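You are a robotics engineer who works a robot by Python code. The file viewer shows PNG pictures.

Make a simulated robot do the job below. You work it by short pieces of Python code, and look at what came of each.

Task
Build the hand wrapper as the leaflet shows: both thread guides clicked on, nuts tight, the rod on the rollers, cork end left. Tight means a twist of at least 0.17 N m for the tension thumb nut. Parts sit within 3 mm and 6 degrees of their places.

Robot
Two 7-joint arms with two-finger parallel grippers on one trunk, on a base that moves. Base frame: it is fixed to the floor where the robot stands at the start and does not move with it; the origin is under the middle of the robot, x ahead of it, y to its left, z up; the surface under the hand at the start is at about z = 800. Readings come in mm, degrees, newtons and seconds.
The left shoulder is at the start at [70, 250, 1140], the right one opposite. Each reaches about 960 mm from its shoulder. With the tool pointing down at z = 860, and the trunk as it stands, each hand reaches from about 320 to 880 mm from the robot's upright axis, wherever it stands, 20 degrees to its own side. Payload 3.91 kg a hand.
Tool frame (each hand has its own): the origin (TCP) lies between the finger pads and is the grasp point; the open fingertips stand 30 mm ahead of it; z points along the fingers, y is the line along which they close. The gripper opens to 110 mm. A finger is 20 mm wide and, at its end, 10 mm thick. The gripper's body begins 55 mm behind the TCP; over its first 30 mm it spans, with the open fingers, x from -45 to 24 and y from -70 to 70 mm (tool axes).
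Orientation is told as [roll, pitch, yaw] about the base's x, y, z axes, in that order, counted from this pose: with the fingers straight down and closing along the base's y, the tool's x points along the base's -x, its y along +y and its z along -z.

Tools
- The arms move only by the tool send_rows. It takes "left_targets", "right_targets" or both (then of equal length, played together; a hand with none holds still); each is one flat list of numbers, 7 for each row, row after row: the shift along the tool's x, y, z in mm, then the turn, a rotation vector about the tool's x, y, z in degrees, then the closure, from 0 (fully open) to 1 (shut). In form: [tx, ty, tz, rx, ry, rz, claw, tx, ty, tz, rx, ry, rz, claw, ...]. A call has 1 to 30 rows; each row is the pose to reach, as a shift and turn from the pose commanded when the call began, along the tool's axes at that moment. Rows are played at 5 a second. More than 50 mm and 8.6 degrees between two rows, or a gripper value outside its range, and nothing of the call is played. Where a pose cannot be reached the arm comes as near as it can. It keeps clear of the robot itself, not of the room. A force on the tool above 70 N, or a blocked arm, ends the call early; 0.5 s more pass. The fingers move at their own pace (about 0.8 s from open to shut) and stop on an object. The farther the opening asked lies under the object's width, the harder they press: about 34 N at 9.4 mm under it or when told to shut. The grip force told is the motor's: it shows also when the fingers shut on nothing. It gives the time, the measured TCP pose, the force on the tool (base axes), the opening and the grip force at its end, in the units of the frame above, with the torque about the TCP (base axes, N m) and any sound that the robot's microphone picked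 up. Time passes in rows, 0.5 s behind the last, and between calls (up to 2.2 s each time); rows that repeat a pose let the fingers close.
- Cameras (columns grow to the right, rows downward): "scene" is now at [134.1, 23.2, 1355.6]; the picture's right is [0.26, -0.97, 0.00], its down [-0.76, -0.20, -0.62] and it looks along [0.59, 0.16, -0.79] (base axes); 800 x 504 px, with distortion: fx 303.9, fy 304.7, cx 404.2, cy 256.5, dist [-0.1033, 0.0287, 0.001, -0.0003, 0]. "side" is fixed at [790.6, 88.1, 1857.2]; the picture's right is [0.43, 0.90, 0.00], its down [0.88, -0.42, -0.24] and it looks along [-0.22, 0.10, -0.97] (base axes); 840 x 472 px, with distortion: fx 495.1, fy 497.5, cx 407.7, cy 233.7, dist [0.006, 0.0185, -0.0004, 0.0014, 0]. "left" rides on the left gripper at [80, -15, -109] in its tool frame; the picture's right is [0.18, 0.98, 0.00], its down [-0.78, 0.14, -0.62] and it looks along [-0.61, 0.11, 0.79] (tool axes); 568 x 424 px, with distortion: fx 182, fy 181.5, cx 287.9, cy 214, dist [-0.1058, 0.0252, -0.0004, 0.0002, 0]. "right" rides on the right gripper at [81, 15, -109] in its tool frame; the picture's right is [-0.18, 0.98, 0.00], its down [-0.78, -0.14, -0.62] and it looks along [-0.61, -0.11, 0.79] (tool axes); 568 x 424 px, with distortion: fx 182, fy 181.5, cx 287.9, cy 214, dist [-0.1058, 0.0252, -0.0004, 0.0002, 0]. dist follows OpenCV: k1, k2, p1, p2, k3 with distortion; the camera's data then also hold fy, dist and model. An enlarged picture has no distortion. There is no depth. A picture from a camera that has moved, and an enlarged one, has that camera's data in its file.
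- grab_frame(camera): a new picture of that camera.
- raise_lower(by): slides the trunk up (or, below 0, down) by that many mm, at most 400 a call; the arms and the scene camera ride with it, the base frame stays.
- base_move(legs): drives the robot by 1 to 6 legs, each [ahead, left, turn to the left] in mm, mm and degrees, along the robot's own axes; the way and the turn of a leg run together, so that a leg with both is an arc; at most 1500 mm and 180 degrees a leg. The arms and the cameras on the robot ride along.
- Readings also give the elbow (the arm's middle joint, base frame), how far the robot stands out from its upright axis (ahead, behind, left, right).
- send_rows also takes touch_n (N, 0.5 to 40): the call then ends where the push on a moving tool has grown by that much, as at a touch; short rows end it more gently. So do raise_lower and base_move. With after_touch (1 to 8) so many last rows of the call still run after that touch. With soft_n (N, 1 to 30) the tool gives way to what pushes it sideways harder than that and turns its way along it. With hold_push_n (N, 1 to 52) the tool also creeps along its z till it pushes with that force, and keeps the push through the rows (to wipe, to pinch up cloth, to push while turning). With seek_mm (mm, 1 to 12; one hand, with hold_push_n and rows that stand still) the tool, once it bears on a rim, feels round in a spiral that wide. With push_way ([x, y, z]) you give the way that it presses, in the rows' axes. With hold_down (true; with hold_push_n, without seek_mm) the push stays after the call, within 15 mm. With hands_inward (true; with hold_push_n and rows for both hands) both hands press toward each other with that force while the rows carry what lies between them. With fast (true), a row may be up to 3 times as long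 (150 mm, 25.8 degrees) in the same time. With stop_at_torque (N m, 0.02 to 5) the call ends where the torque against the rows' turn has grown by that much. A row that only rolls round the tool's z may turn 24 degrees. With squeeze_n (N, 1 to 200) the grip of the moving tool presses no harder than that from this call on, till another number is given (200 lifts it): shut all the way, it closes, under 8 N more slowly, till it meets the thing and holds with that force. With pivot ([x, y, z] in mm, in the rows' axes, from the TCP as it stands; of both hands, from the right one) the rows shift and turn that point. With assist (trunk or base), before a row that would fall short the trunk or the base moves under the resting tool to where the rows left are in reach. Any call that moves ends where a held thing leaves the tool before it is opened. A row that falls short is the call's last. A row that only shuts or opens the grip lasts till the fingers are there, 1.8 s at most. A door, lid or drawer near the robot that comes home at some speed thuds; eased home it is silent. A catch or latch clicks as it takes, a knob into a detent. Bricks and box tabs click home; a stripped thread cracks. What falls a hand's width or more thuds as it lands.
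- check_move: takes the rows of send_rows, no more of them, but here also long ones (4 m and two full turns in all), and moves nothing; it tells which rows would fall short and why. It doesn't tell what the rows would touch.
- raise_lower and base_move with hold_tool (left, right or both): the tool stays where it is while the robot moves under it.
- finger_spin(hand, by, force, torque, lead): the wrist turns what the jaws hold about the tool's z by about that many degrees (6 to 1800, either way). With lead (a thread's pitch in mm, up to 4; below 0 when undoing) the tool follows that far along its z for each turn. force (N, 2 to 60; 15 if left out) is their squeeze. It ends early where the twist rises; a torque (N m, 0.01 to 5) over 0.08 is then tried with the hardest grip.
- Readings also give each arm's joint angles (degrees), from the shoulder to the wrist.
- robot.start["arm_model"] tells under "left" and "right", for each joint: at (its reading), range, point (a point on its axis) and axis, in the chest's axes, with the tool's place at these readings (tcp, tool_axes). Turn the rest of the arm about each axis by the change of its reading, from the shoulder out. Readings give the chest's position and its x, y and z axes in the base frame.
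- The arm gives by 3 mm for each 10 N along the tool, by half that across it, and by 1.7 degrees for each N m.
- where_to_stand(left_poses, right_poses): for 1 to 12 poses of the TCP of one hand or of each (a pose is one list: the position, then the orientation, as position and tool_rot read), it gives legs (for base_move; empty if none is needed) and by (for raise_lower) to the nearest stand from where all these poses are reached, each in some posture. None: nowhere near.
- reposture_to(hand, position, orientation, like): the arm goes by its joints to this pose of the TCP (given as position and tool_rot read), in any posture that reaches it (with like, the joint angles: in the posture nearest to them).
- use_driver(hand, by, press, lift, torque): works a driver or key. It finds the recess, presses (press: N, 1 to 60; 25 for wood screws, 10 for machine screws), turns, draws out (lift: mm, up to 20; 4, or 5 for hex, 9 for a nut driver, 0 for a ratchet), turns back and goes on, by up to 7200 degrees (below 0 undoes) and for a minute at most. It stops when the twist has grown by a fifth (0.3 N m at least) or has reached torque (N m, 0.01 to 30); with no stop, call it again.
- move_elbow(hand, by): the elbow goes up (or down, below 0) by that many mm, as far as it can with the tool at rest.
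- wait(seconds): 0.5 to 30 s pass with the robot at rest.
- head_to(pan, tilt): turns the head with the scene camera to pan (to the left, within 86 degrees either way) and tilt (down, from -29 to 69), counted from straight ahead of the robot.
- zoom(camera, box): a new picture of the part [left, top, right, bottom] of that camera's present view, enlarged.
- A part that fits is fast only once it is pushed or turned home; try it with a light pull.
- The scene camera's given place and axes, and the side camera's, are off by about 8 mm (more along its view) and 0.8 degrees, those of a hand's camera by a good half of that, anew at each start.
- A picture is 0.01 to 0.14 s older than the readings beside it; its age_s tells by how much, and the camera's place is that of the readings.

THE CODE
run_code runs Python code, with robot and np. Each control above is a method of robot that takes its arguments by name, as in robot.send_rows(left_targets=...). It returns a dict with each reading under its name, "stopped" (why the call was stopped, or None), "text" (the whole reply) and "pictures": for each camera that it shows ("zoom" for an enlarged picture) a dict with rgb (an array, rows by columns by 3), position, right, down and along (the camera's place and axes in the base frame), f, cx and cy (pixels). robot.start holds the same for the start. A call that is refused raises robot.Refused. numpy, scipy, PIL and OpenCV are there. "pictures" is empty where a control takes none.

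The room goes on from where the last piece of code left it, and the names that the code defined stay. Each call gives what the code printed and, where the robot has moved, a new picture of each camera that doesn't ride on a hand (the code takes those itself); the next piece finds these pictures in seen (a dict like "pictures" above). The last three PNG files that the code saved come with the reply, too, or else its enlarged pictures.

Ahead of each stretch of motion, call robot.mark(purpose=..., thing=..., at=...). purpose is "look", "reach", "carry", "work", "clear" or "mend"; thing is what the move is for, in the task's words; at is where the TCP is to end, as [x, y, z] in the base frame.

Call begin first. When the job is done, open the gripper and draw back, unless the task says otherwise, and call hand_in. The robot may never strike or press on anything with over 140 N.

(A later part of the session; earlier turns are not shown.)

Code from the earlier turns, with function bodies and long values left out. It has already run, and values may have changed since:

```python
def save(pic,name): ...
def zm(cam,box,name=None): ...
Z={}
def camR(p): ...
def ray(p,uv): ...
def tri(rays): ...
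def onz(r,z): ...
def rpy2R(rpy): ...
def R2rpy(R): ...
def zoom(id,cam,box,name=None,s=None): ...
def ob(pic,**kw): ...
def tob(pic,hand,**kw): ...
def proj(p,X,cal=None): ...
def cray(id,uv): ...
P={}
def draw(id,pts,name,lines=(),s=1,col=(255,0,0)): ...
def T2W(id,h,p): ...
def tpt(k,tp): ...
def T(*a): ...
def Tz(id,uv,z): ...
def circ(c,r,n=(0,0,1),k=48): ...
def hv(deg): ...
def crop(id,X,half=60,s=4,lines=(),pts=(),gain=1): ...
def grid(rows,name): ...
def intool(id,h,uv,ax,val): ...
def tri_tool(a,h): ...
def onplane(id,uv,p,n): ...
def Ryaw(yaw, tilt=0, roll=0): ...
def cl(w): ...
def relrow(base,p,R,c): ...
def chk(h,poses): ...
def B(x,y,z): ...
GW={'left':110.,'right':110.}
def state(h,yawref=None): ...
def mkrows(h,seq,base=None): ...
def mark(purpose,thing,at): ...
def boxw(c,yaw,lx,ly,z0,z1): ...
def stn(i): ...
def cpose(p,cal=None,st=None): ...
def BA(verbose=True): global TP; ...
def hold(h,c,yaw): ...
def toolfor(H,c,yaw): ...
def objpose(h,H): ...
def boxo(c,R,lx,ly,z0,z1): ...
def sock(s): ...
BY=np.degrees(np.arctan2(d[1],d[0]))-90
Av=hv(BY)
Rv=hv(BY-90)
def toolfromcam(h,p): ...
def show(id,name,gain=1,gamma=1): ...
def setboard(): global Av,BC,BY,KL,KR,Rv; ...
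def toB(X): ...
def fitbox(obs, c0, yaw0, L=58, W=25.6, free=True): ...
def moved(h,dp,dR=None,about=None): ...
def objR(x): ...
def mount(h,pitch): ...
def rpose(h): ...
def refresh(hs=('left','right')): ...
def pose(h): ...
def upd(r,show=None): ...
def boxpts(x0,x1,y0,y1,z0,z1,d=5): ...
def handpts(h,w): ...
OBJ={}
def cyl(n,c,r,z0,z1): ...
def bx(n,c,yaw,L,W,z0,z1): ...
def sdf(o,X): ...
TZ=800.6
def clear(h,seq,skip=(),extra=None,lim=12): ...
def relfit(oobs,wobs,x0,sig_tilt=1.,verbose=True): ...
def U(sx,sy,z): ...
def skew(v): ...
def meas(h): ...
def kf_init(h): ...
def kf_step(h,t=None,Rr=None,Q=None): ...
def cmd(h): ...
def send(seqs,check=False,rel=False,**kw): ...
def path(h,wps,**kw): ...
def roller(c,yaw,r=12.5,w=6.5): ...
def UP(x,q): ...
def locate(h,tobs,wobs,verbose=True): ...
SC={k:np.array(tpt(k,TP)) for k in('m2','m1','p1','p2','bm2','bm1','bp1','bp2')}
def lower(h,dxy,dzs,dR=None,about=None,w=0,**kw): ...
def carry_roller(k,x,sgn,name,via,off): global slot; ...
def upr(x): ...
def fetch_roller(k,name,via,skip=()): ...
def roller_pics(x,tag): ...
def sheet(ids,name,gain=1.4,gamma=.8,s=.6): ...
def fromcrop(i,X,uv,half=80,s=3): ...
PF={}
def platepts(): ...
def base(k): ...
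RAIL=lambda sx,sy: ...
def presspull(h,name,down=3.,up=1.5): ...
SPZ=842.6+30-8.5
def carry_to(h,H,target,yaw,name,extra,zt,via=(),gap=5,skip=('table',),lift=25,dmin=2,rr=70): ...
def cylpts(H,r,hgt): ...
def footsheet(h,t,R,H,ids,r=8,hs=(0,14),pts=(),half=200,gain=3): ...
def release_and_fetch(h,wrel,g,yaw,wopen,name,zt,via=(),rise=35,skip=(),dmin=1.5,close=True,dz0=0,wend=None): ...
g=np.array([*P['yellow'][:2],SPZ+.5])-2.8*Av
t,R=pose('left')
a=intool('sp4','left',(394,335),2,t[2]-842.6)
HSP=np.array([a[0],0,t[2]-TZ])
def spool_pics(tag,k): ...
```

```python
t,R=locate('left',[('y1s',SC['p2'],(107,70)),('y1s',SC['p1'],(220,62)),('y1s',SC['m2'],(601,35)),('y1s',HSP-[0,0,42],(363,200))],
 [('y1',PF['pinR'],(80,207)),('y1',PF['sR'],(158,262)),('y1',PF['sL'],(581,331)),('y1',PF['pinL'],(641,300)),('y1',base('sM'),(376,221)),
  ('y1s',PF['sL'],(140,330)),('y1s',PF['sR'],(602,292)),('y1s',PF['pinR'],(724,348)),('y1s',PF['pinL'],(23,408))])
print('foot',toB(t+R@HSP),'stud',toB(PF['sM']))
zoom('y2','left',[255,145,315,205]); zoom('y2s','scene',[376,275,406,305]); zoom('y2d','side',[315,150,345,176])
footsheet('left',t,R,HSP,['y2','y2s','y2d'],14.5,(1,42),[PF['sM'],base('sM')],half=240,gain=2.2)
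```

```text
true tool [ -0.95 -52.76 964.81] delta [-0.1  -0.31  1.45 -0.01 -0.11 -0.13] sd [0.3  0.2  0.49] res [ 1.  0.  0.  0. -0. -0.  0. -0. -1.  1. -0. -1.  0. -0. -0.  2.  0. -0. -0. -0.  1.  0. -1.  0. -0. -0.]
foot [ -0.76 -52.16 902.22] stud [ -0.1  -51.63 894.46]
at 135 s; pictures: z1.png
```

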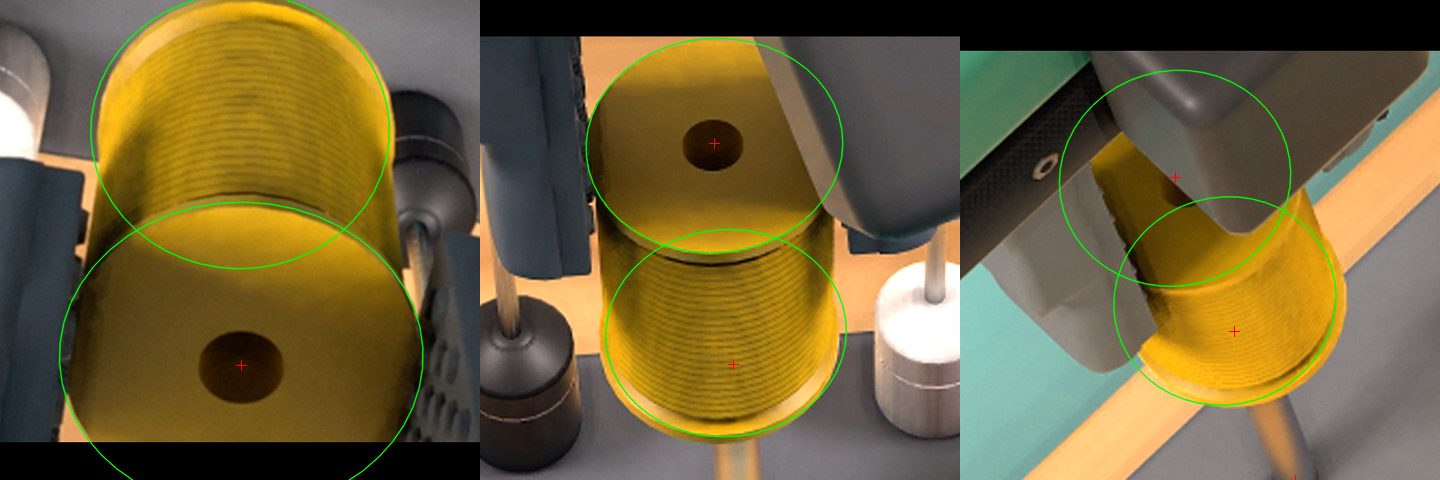

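```python
mark('carry','yellow spool',pose('left')[0]-[0,0,62])
lower('left',1.1*Rv+.3*Av,(1.5,4,7,10.5,15,20,25,30,35,40,45,50,55,58.5,61,63,64.5),touch_n=4)
zoom('y3s','scene',[347,262,443,332]); draw('y3s',platepts(),'z1.png',[circ(base('sM'),14.5),circ(base('sM')+[0,0,42],14.5)])
```

```text
left cam-p [389.43  99.68 946.81] [-0.18 -0.04 20.77] read [387.8, 98.8, 945.2] [-0.2, -0.1, 20.7] F [0.5, 0.1, -0.3] T [-0.03, 0.01, -0.04] w 27.6 gf 34.1 j [85.3, 36.0, -84.4, 132.7, 88.8, -94.5, 117.1]
  t 136.9 stopped stopped in row 7 (left hand): the force on the tool changed by as much as was asked; the commanded pose now lies on the row's line, as far along as the tool got {}
  kf left innov [ 0.93 -0.52  8.72] [-0.09 -0.14  0.11] cmd [387.79  99.63 946.01] [-0.02 -0.01 20.71]
  went down 16.6
at 137 s; pictures: scene, side, z1.png
```

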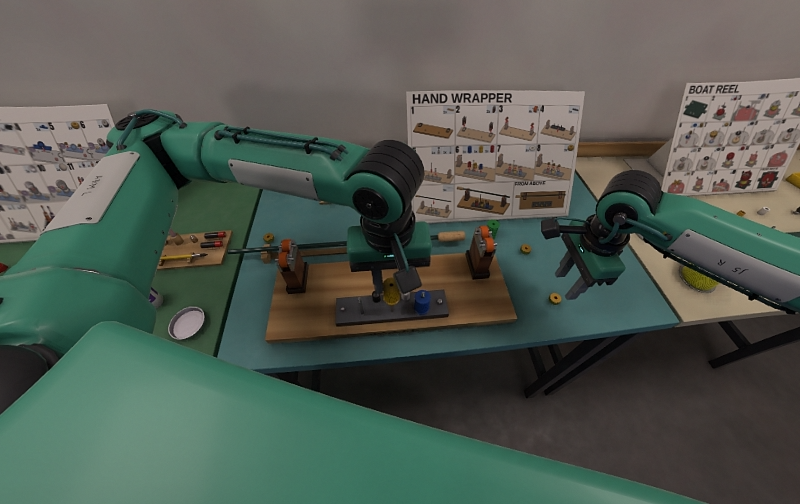

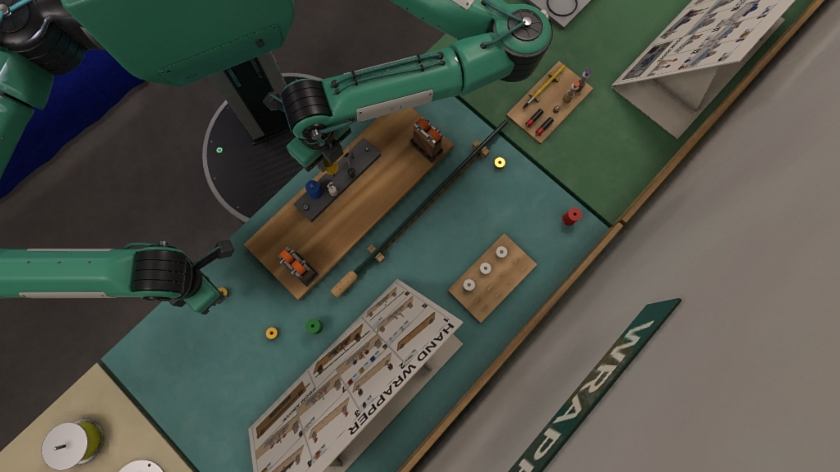

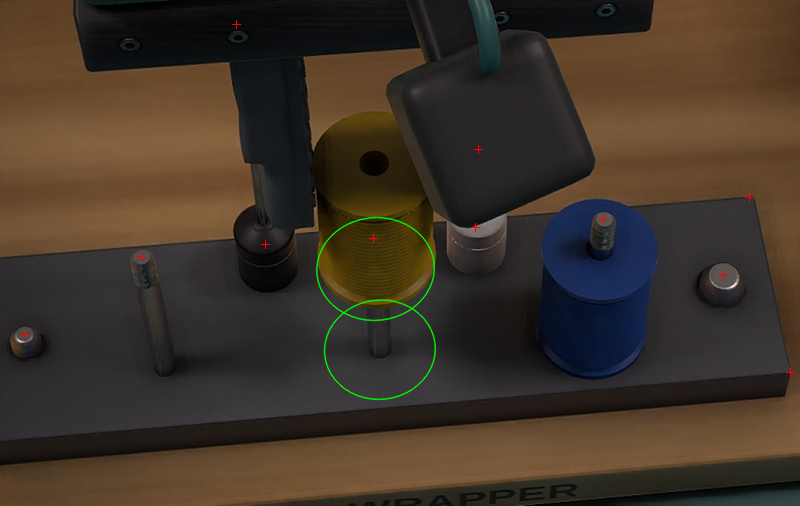

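```python
zoom('y4','left',[200,110,400,250]); draw('y4',platepts(),'z2.png'); show('y4','z3.png',1.8,.7)
zoom('y4s','scene',[378,280,408,310]); zoom('y4d','side',[317,153,347,179]); zoom('y4h','left',[255,145,315,205])
t,R=locate('left',[('y3s',SC['p2'],(128,44)),('y3s',SC['p1'],(238,36)),('y3s',SC['m2'],(607,10)),('y3s',HSP-[0,0,42],(374,163))],
 [('y3s',PF['pinR'],(724,273)),('y3s',PF['pinL'],(24,335))])
print('foot',toB(t+R@HSP),'stud',toB(PF['sM']))
footsheet('left',t,R,HSP,['y4h','y4s','y4d'],14.5,(1,42),[PF['sM'],base('sM')],half=240,gain=2.2)
```

```text
true tool [  0.77 -51.42 947.56] delta [-1.43  0.21  0.75  0.02  0.02 -0.06] sd [0.67 0.39 0.95] res [ 1.  0.  0.  0. -1. -1. -0. -0. -1.  1.  0. -1.]
foot [  0.94 -50.98 884.96] stud [ -0.1  -51.63 894.46]
at 137 s; pictures: z2.png, z3.png, z1.png
```

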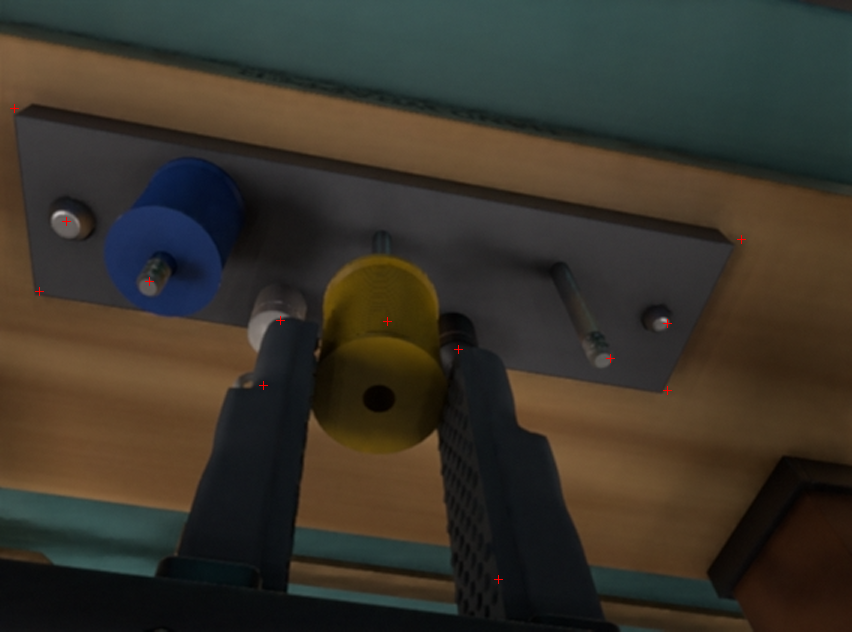

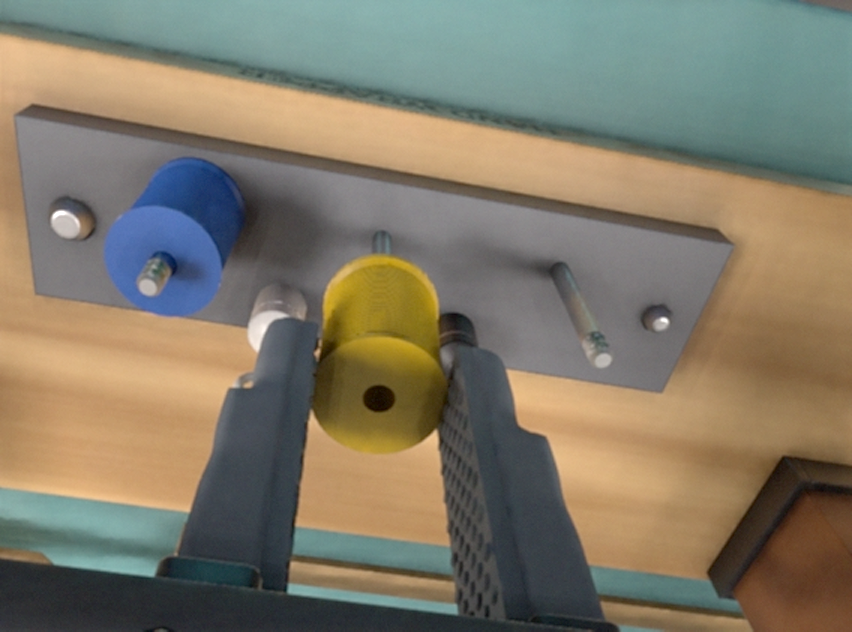

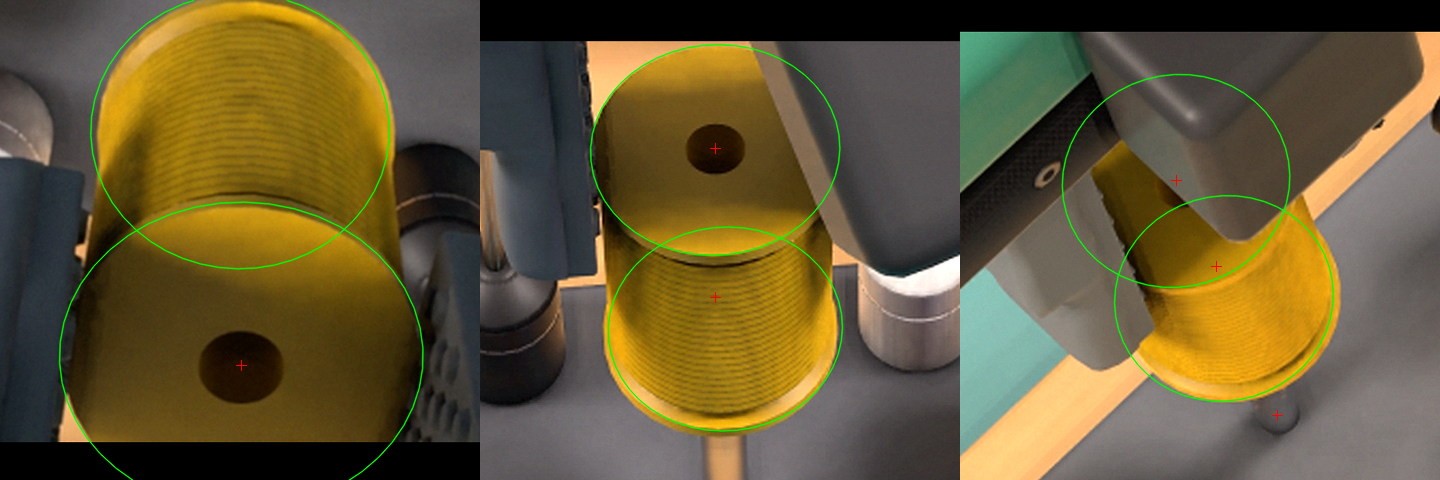

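```python
mark('carry','yellow spool',pose('left')[0]-[0,0,45.5])
lower('left',-.5*Rv-.4*Av,(2,6,11,16,21,26,31,36,40,43,45,47,48.5),touch_n=7)
zoom('y5s','scene',[347,262,443,332]); draw('y5s',platepts(),'z1.png',[circ(base('sM'),14.5),circ(base('sM')+[0,0,42],14.5)])
```

```text
left cam-p [389.31  99.71 946.7 ] [-0.16 -0.03 20.77] read [387.6, 98.8, 945.2] [-0.1, -0.1, 20.7] F [-0.3, -0.1, 0.4] T [0.0, 0.03, 0.02] w 27.6 gf 33.9 j [85.2, 35.9, -84.3, 132.7, 88.8, -94.6, 117.2]
  t 137.9 stopped stopped in row 3 (left hand): the force on the tool changed by as much as was asked; the commanded pose now lies on the row's line, as far along as the tool got {}
  kf left innov [ 1.28 -0.72 10.82] [-0.08 -0.14 -0.01] cmd [387.46  99.83 945.73] [-0.03 -0.01 20.71]
  went down 0.1
at 138 s; pictures: scene, side, z1.png
```

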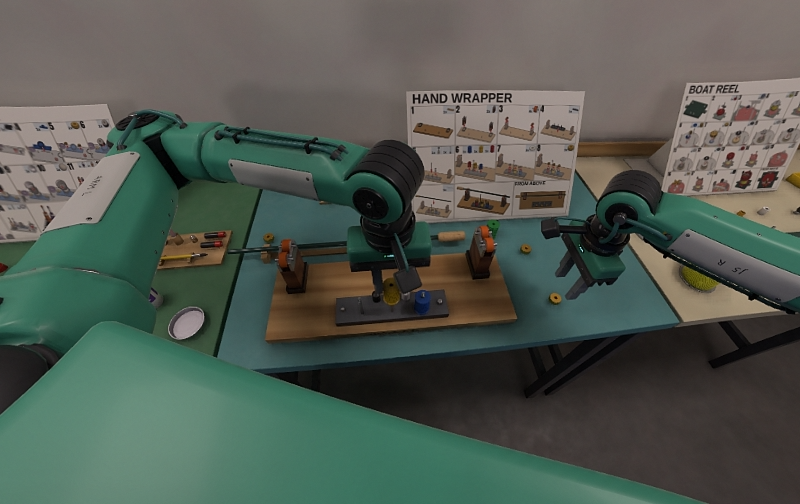

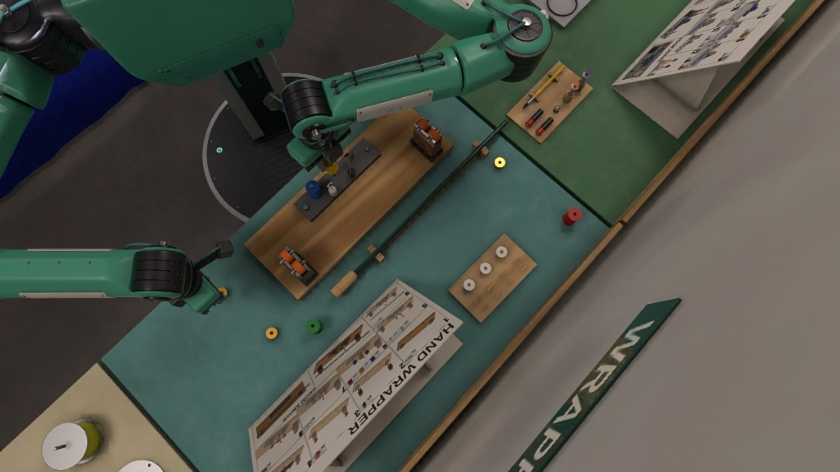

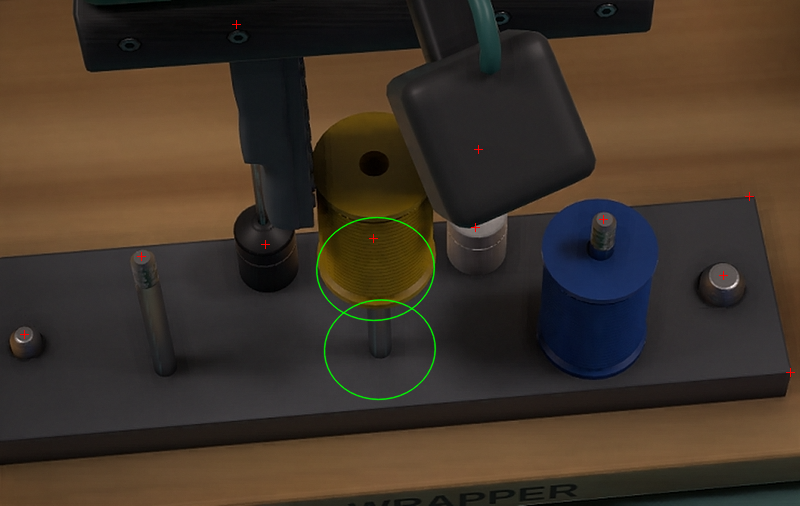

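```python
p,R=pose('left'); z0=p[2]
mark('work','yellow spool',p-[0,0,45.5])
r=send({'left':[(p,R,0)]*4},rel=True,hold_push_n=6,seek_mm=2); print(z0-pose('left')[0][2]); print([l for l in r['text'].split('\n')][-3:])
zoom('y6s','scene',[347,262,443,332]); draw('y6s',platepts(),'z1.png',[circ(base('sM'),14.5),circ(base('sM')+[0,0,42],14.5)])
```

```text
left cam-p [387.98 100.58 900.41] [-0.11 -0.8  20.59] read [386.3, 101.2, 900.2] [-0.1, -0.7, 20.6] F [0.4, 0.5, 7.4] T [-0.08, -0.01, -0.02] w 27.6 gf 33.9 j [79.4, 36.1, -87.1, 132.6, 80.6, -93.5, 116.6]
  t 159.3 stopped None {'left_mean force': [0.01, 0.34, 4.16], 'right_mean force': [0.04, -0.03, -0.06], 'the left tool went since the first touch': [-0.5, 0.6, -0.2]}
  kf left innov [ -0.37   0.99 -47.64] [ 0.33 -0.7  -0.09] cmd [387.17 100.63 898.53] [-0.03 -0.06 20.71]
46.29567531218299
['chest position: [3.9, -0.5, 1133.4]', 'chest axes: [[1.0, 0.0, -0.0033], [0.0, 1.0, 0.0005], [0.0033, -0.0005, 1.0]]', 'head pan, tilt: [15.0, 51.8]']
at 159 s; pictures: scene, side, z1.png
```

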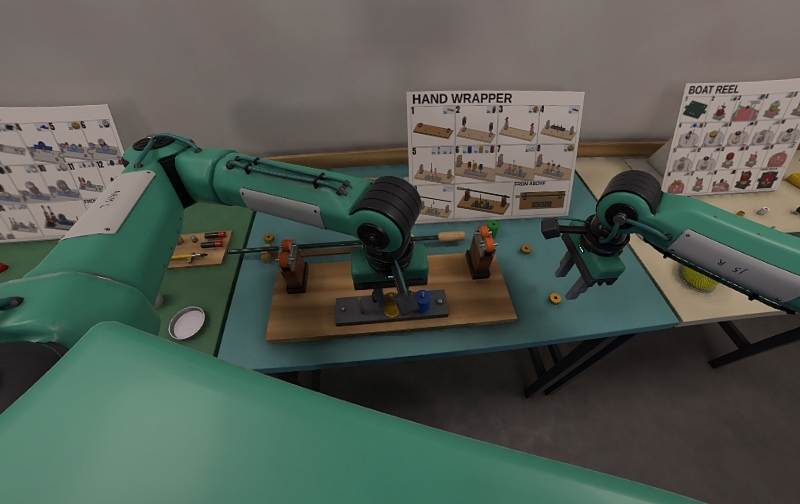

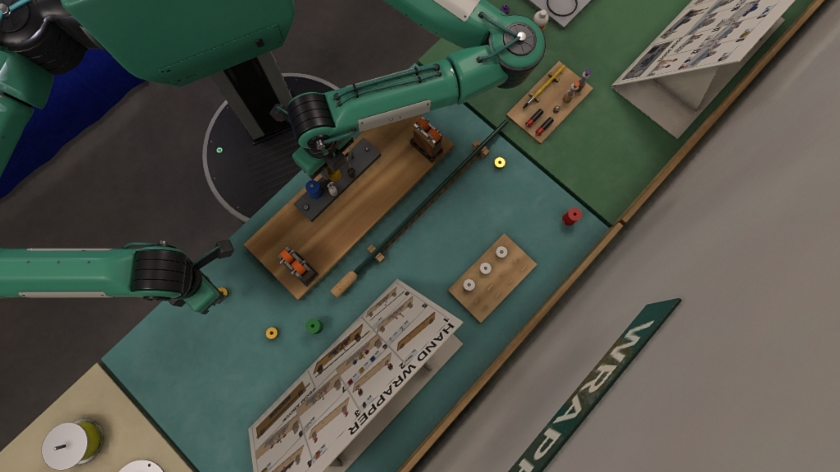

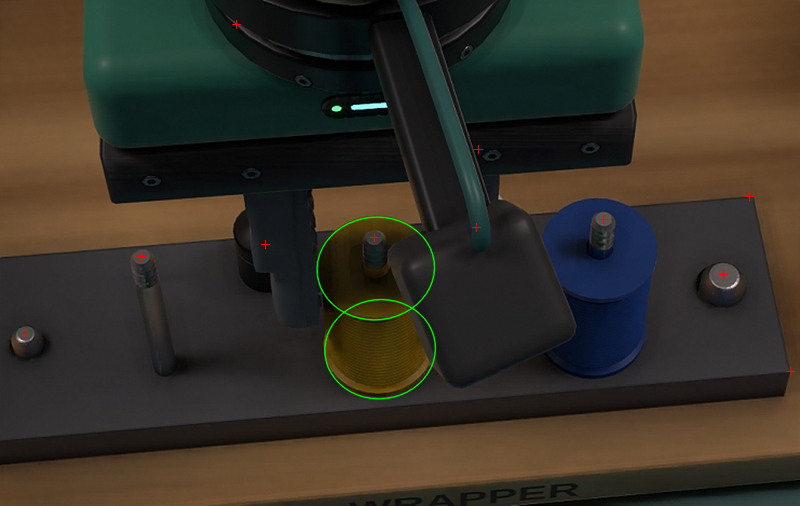

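```python
g=np.array([*P['red'][:2],SPZ+.8])-3.5*Av
if release_and_fetch('left',38,g,BY,44,'red spool',1015,rise=80,dz0=2,dmin=.5):
    cyl('yellowP',PF['sM'],14.5,838,880.2)
    zoom('sp5','left',[225,140,365,250]); draw('sp5',[P['red']],'z1.png',[circ(P['red'],14.5),circ([*P['red'][:2],TZ],14.5)])
    zoom('ps6','scene',[352,256,434,326]); draw('ps6',platepts(),'z2.png',[circ(base('sM'),14.5),circ(base('sM')+[0,0,42],14.5)])
    zoom('pd6','side',[298,138,378,200]); draw('pd6',platepts(),'z3.png',[circ(base('sM'),14.5),circ(base('sM')+[0,0,42],14.5)])
```

```text
24 rows; near: {'red': (7.0, 22), 'st0': (19.9, 0), 'st1': (15.8, 2), 'gbs': (12.6, 0), 'gbr': (2.2, 0), 'gbf': (11.2, 0), 'gwf': (12.1, 0), 'gwr': (14.9, 0), 'blueP': (12.9, 0)}
25 rows: every row is in reach
left cam-p [687.9  526.06 871.52] [ 0.32 -0.66 20.5 ] read [685.2, 526.0, 869.1] [0.3, -0.7, 20.4] F [-0.6, 1.1, 0.8] T [0.06, -0.02, -0.04] w 27.2 gf 33.9 j [78.2, 54.7, -80.4, 64.6, 83.2, -86.5, 30.0]
  t 165.1 stopped None {}
  kf left innov [ 2.65 -0.56  5.17] [ 0.43 -0.49 -0.18] cmd [685.36 526.09 867.91] [ 0.05 -0.09 20.67]
at 165 s; pictures: scene, side, z1.png, z2.png, z3.png
```

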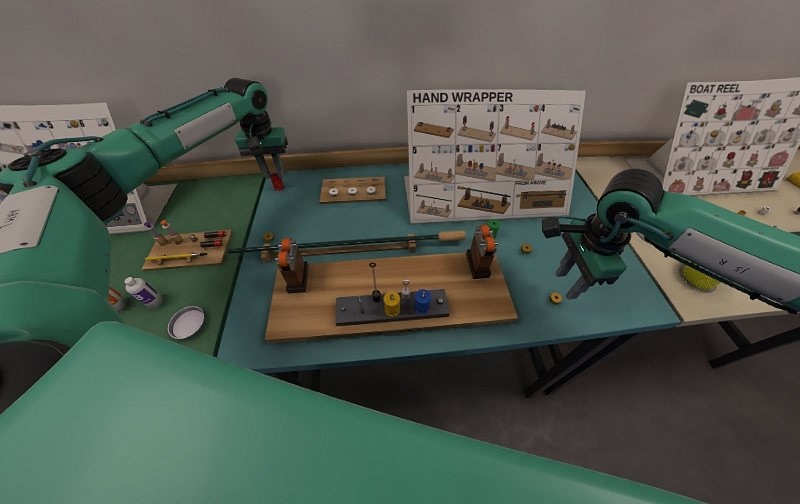

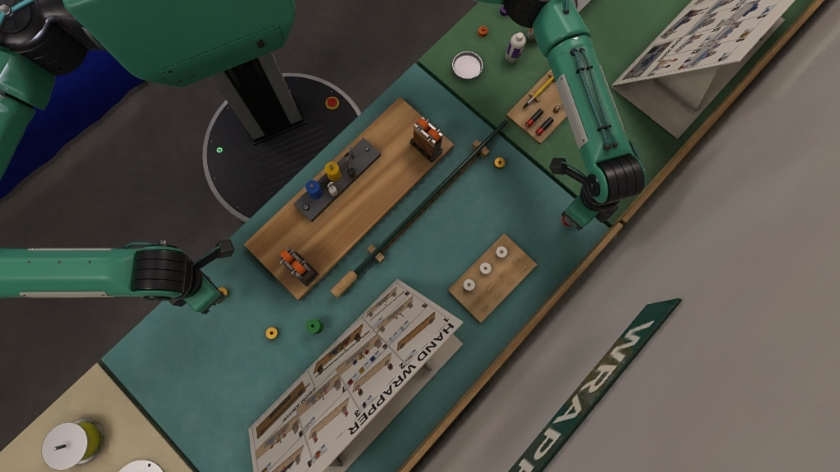

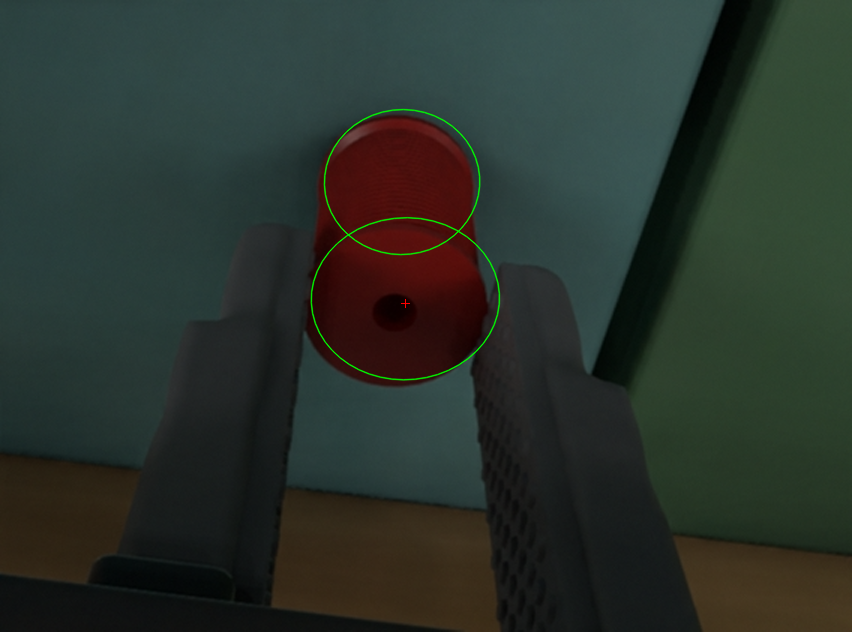

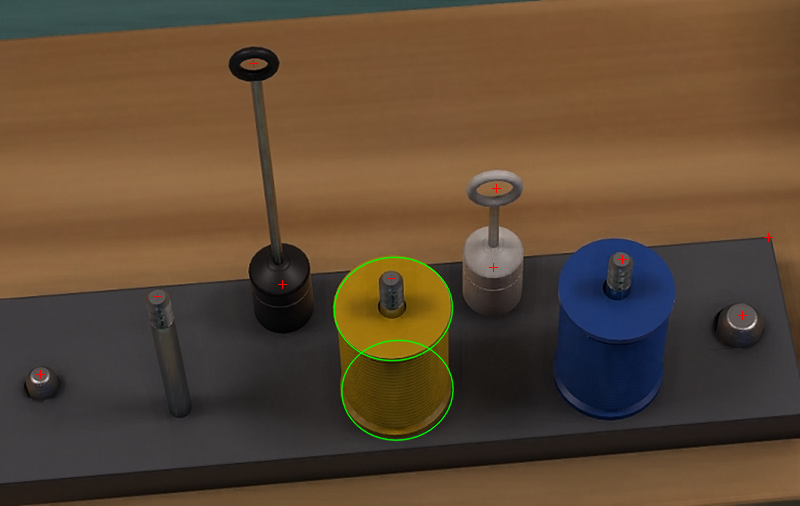

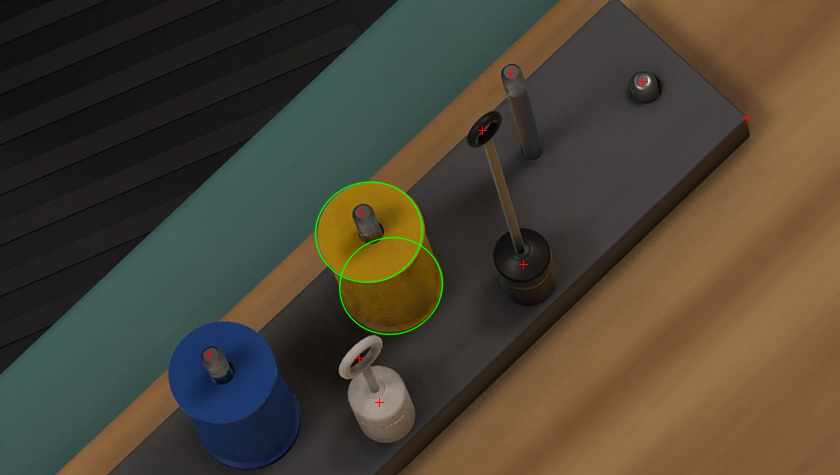

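```python
kf_init('left'); print(cmd('left')[0],R2rpy(cmd('left')[1]))
t,R=pose('left'); a=intool('sp5','left',(395,312),2,27.7); print(a); cur=cmd('left')[0]+R@np.array([a[0],0,0])
p0,R0n=cmd('left'); g=np.array([cur[0],cur[1],864.3])-3*Av; Rg=Ryaw(BY); print(g)
s=[(p0,R0n,38),((p0+g)/2,Rg,38),(g,Rg,38),(g,Rg,0)]
mark('mend','red spool',g); send({'left':s})
zoom('sp5','left',[225,140,365,250]); draw('sp5',[P['red']],'z1.png',[circ(P['red'],14.5),circ([*P['red'][:2],TZ],14.5)])
zoom('sp5s','scene',[250,150,310,200]); draw('sp5s',[P['red']]+[T2W('sp5s','left',(9.5,y,29.7)) for y in(-14,14)],'z2.png',[circ(P['red'],14.5),circ([*P['red'][:2],TZ],14.5)])
```

```text
[686.64 525.87 870.07] [ 0.23 -0.61 20.52]
[-0.73  0.22 27.7 ]
[684.52 525.06 864.3 ]
left cam-p [686.61 524.94 862.89] [-0.06  0.21 20.38] read [683.7, 524.4, 862.9] [-0.1, 0.3, 20.4] F [-0.2, 0.2, 0.9] T [0.02, 0.01, 0.04] w 27.3 gf 34.3 j [77.5, 54.6, -80.2, 64.3, 83.8, -86.3, 29.7]
  t 167.0 stopped None {}
  kf left innov [ 0.66 -0.42 -1.67] [-0.2   0.19 -0.39] cmd [684.91 524.81 863.31] [-0.07  0.15 20.48]
at 167 s; pictures: scene, side, z1.png, z2.png
```

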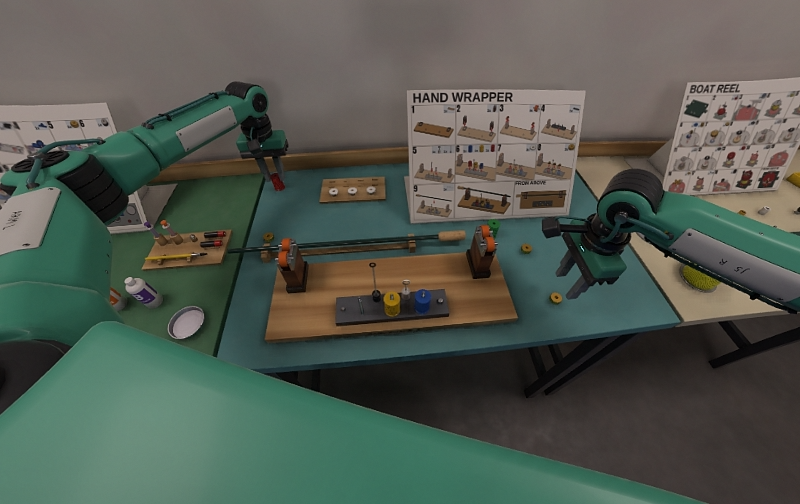

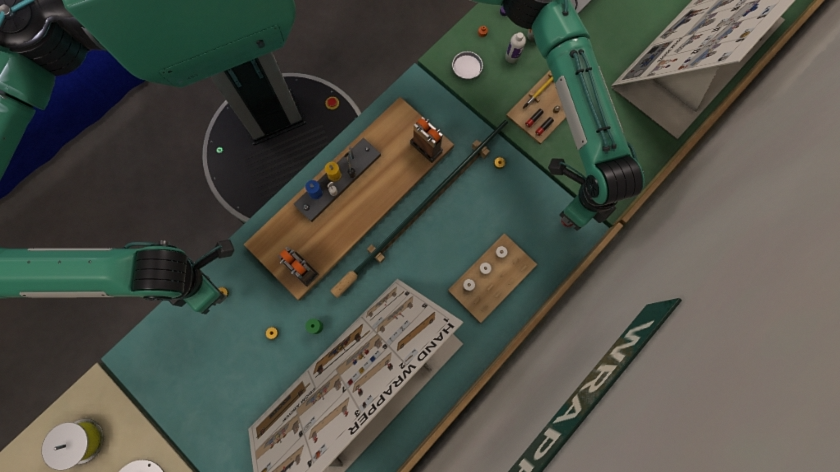

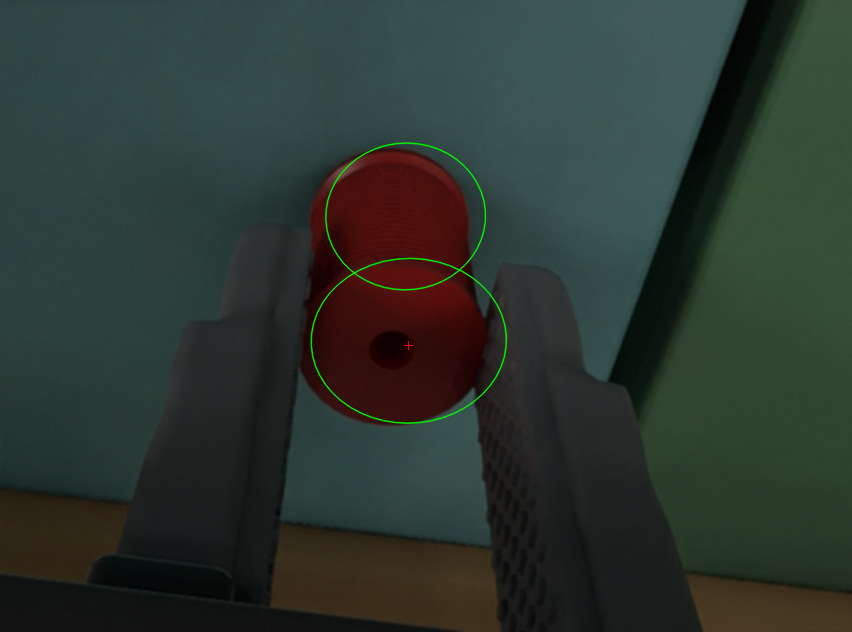

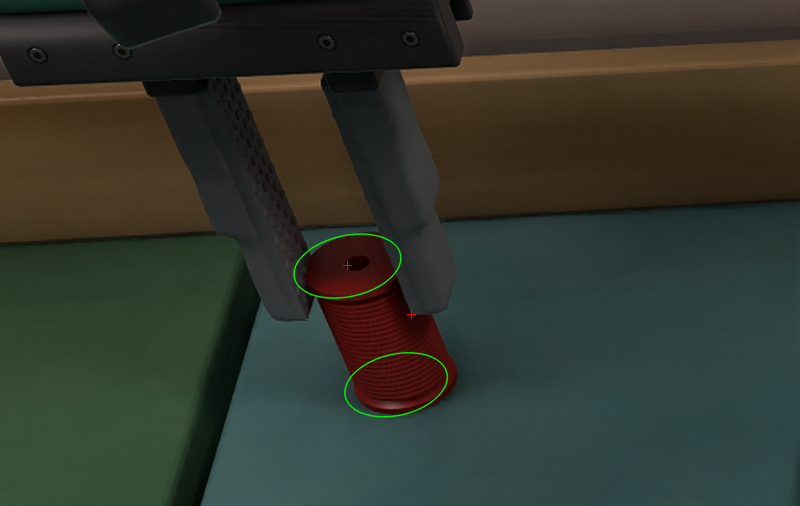

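```python
for k in('sL','sM','sR','gL','gR','ringB','ringW'): PF[k]=PF[k]-.25*Rv+.15*Av
t,R=pose('left'); a=intool('sp5','left',(392,350),2,t[2]-842.6); print(a)
HSP=np.array([a[0],0,t[2]-TZ]); del OBJ['red']
if carry_to('left',HSP,PF['sL'],BY,'red spool',cylpts(HSP,14.5,42),1030,dmin=4,gap=4):
    spool_pics('d1','sL')
```

```text
[-2.88  0.13 20.29]
21 rows; near: {'st0': (6.1, 20), 'gbs': (22.4, 17), 'gbr': (18.3, 16)}
21 rows: every row is in reach
left cam-p [365.97 150.01 959.83] [ 0.12 -0.21 21.  ] read [363.7, 150.0, 961.0] [0.1, -0.3, 21.0] F [-0.2, -0.3, -0.3] T [0.02, 0.02, -0.01] w 27.2 gf 34.0 j [84.3, 44.7, -80.7, 139.2, 91.0, -96.6, 115.2]
  t 171.5 stopped None {}
  kf left innov [-0.3  -2.24 -0.2 ] [ 0.16 -0.23  0.31] cmd [365.51 150.94 960.19] [ 0.02 -0.08 20.84]
part at [-54.05 -51.2  897.55] target [-56.32 -51.38 894.42]
at 172 s; pictures: scene, side, z1.png, z2.png
```

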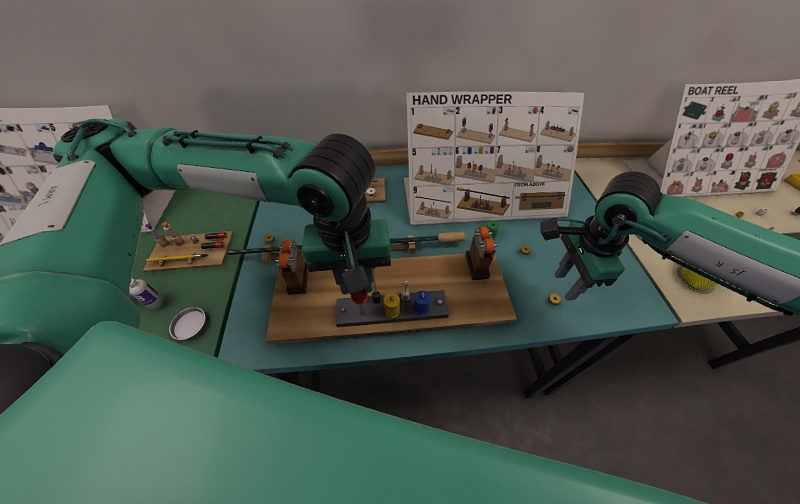

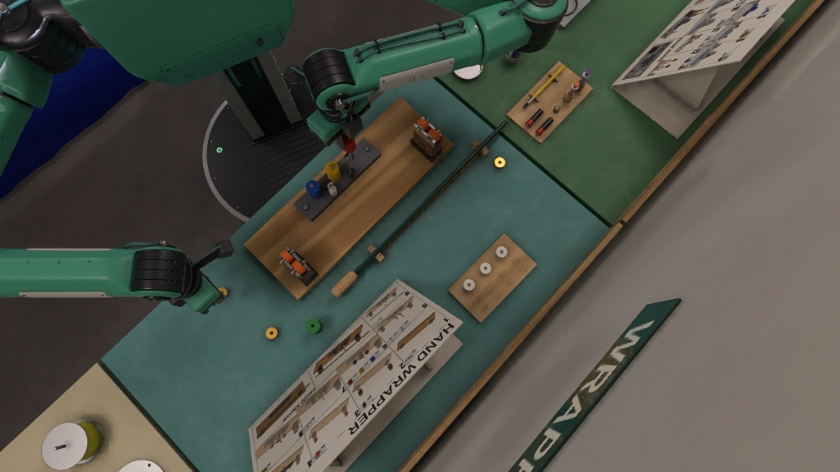

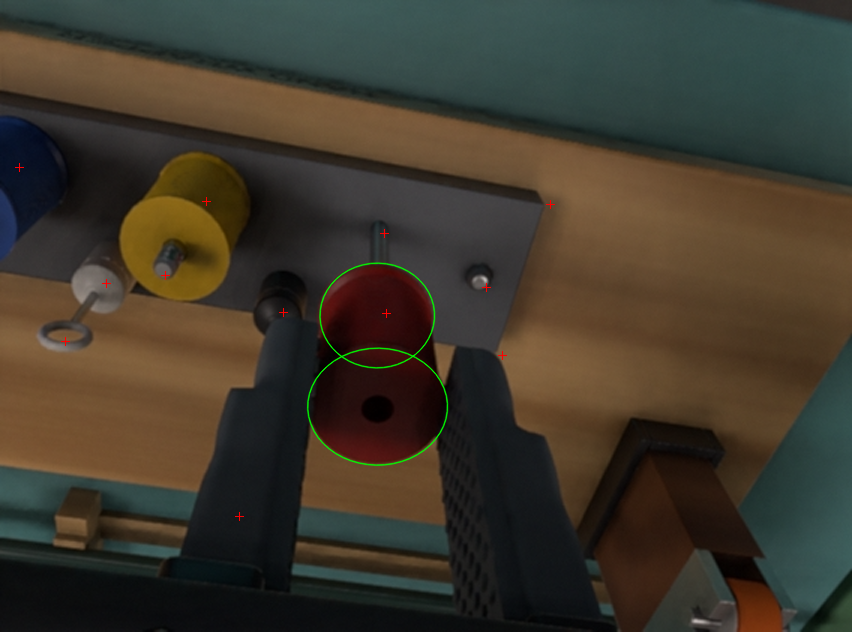

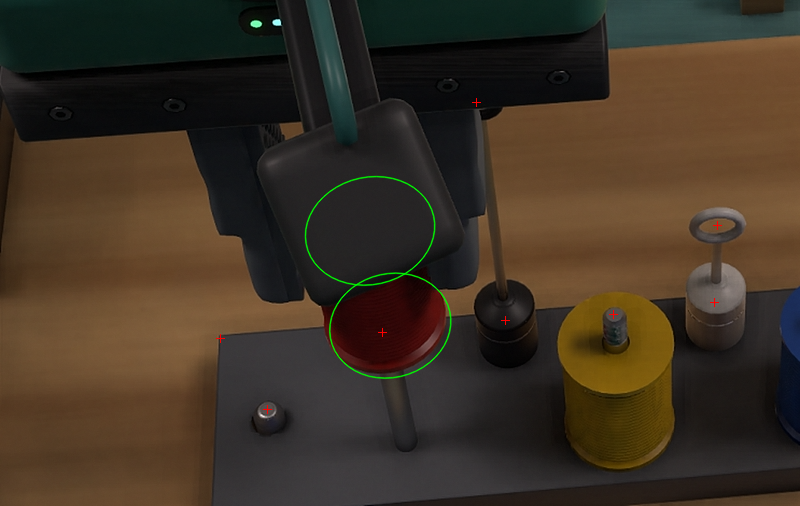

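```python
zoom('d1d','side',[318,108,388,180])
t,R=locate('left',[('d1s',SC['p2'],(61,114)),('d1s',SC['p1'],(174,105)),('d1s',SC['m1'],(448,85)),('d1s',SC['m2'],(559,77))],
 [('d1',PF['sM'],(163,270)),('d1',PF['pinL'],(480,282)),('d1',base('sL'),(379,229)),('d1',PF['ringW'],(65,336)),
  ('d1s',PF['sM'],(614,314)),('d1s',PF['pinL'],(267,409)),('d1s',PF['ringW'],(717,226))])
print('foot',toB(t+R@HSP),'stud',toB(PF['sL']))
zoom('d2','left',[255,140,315,200]); zoom('d2s','scene',[346,283,376,315]); zoom('d2d','side',[335,133,365,163])
draw('d1d',platepts()+[t+R@SC[k] for k in('bm2','bm1','bp1','bp2')]+[base('sL')],'z2.png',[circ(t+R@HSP+[0,0,1],14.5)])
footsheet('left',t,R,HSP,['d2','d2s','d2d'],14.5,(1,),[PF['sL'],base('sL')],half=240,gain=2.6)
```

```text
true tool [-55.08 -54.43 962.76] delta [-0.53  1.06  2.93  0.05 -0.04 -0.05] sd [0.36 0.21 0.59] res [ 1. -0.  1.  0. -0. -0. -1. -0. -0.  0.  1.  0.  0.  0. -1. -0. -0.  0. -0.  0. -0. -0.]
foot [-55.26 -51.27 900.48] stud [-56.32 -51.38 894.42]
at 172 s; pictures: z2.png, z1.png
```

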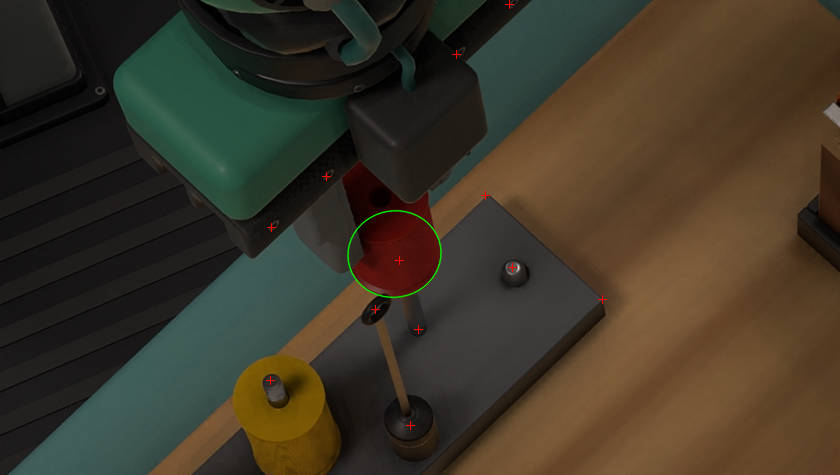

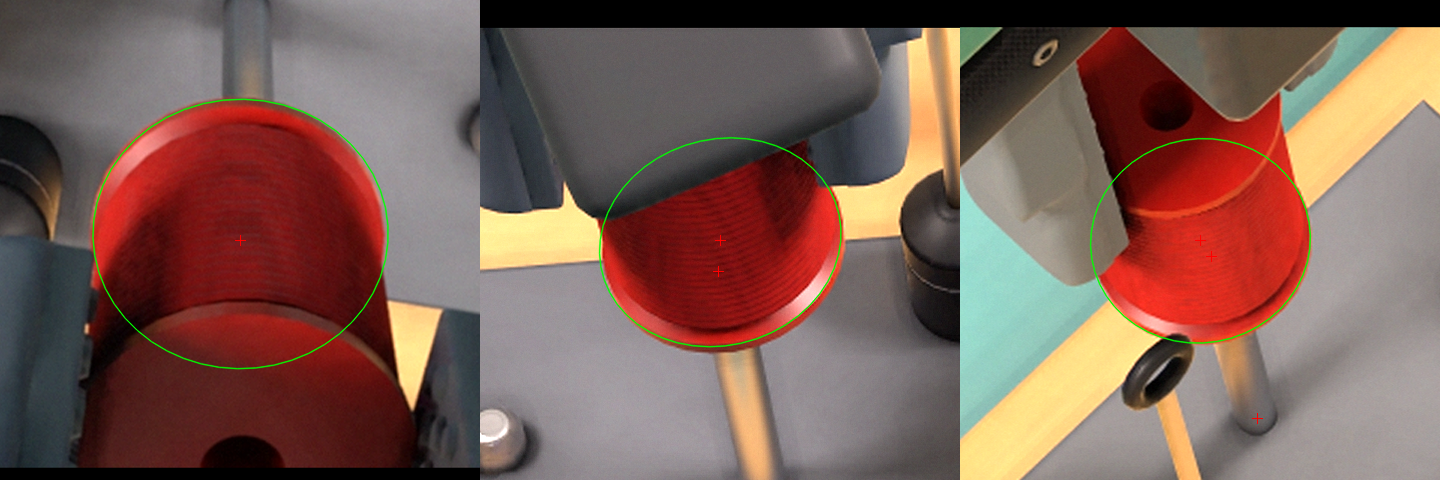

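```python
mark('carry','red spool',pose('left')[0]-[0,0,62])
lower('left',-1.15*Rv,(1.5,4,7,10.5,14,18,23,28,33,38,43,48,53,57,60,62,64),touch_n=4)
zoom('d3s','scene',[314,262,410,332]); draw('d3s',platepts(),'z1.png',[circ(base('sL'),14.5),circ(base('sL')+[0,0,42],14.5)])
```

```text
left cam-p [366.01 148.94 955.01] [-0.01 -0.3  21.01] read [364.0, 150.2, 954.8] [0.1, -0.3, 21.0] F [0.4, -0.1, -1.0] T [0.0, 0.01, -0.04] w 27.2 gf 34.1 j [83.6, 44.9, -81.2, 139.4, 89.9, -96.4, 115.1]
  t 172.9 stopped stopped in row 5 (left hand): the force on the tool changed by as much as was asked; the commanded pose now lies on the row's line, as far along as the tool got {}
  kf left innov [-0.15 -2.39  9.02] [ 0.1  -0.21  0.23] cmd [365.25 151.09 955.11] [ 0.01 -0.13 20.91]
  went down 4.8
at 173 s; pictures: scene, side, z1.png
```

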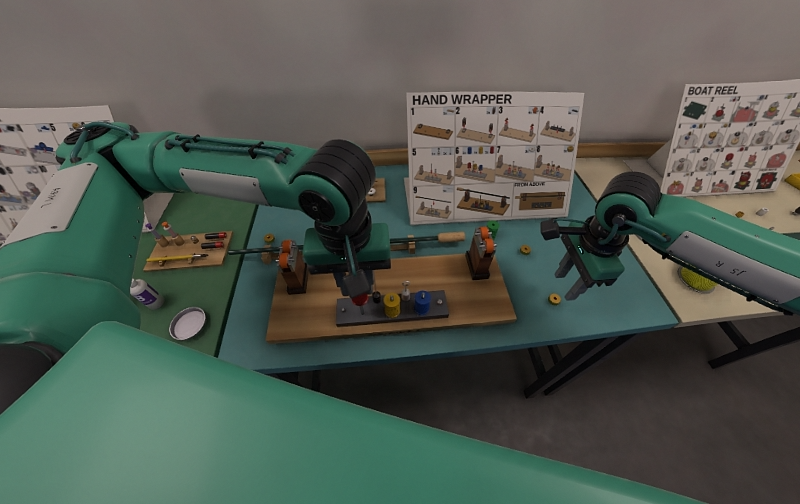

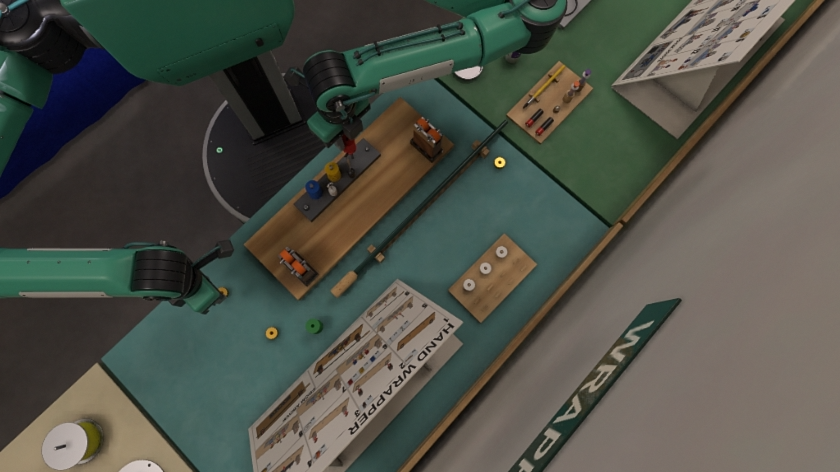

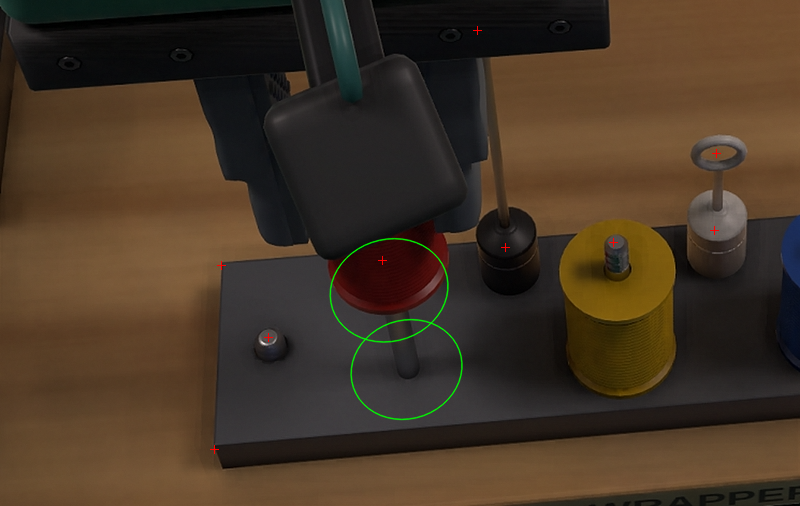

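```python
zoom('d3','left',[200,110,400,250]); show('d3','z2.png',1.8,.7)
t,R=locate('left',[('d3s',SC['p2'],(69,64)),('d3s',SC['p1'],(180,55)),('d3s',SC['m1'],(450,35)),('d3s',SC['m2'],(560,27))],
 [('d3s',PF['sM'],(615,241)),('d3s',PF['pinL'],(269,336)),('d3s',PF['ringW'],(719,153))])
print('foot',toB(t+R@HSP),'stud',toB(PF['sL']))
zoom('d2','left',[255,140,315,200]); zoom('d2s','scene',[346,283,376,315]); zoom('d2d','side',[335,133,365,163])
footsheet('left',t,R,HSP,['d2','d2s','d2d'],14.5,(1,),[PF['sL'],base('sL')],half=240,gain=2.6)
```

```text
true tool [-55.33 -55.02 956.43] delta [-1.2   2.16  1.41  0.    0.   -0.04] sd [0.62 0.46 0.91] res [ 1.  0.  1.  0. -0. -0. -1. -0. -0.  0. -0.  0. -1. -0.]
foot [-55.33 -51.81 894.15] stud [-56.32 -51.38 894.42]
at 173 s; pictures: z2.png, z1.png
```

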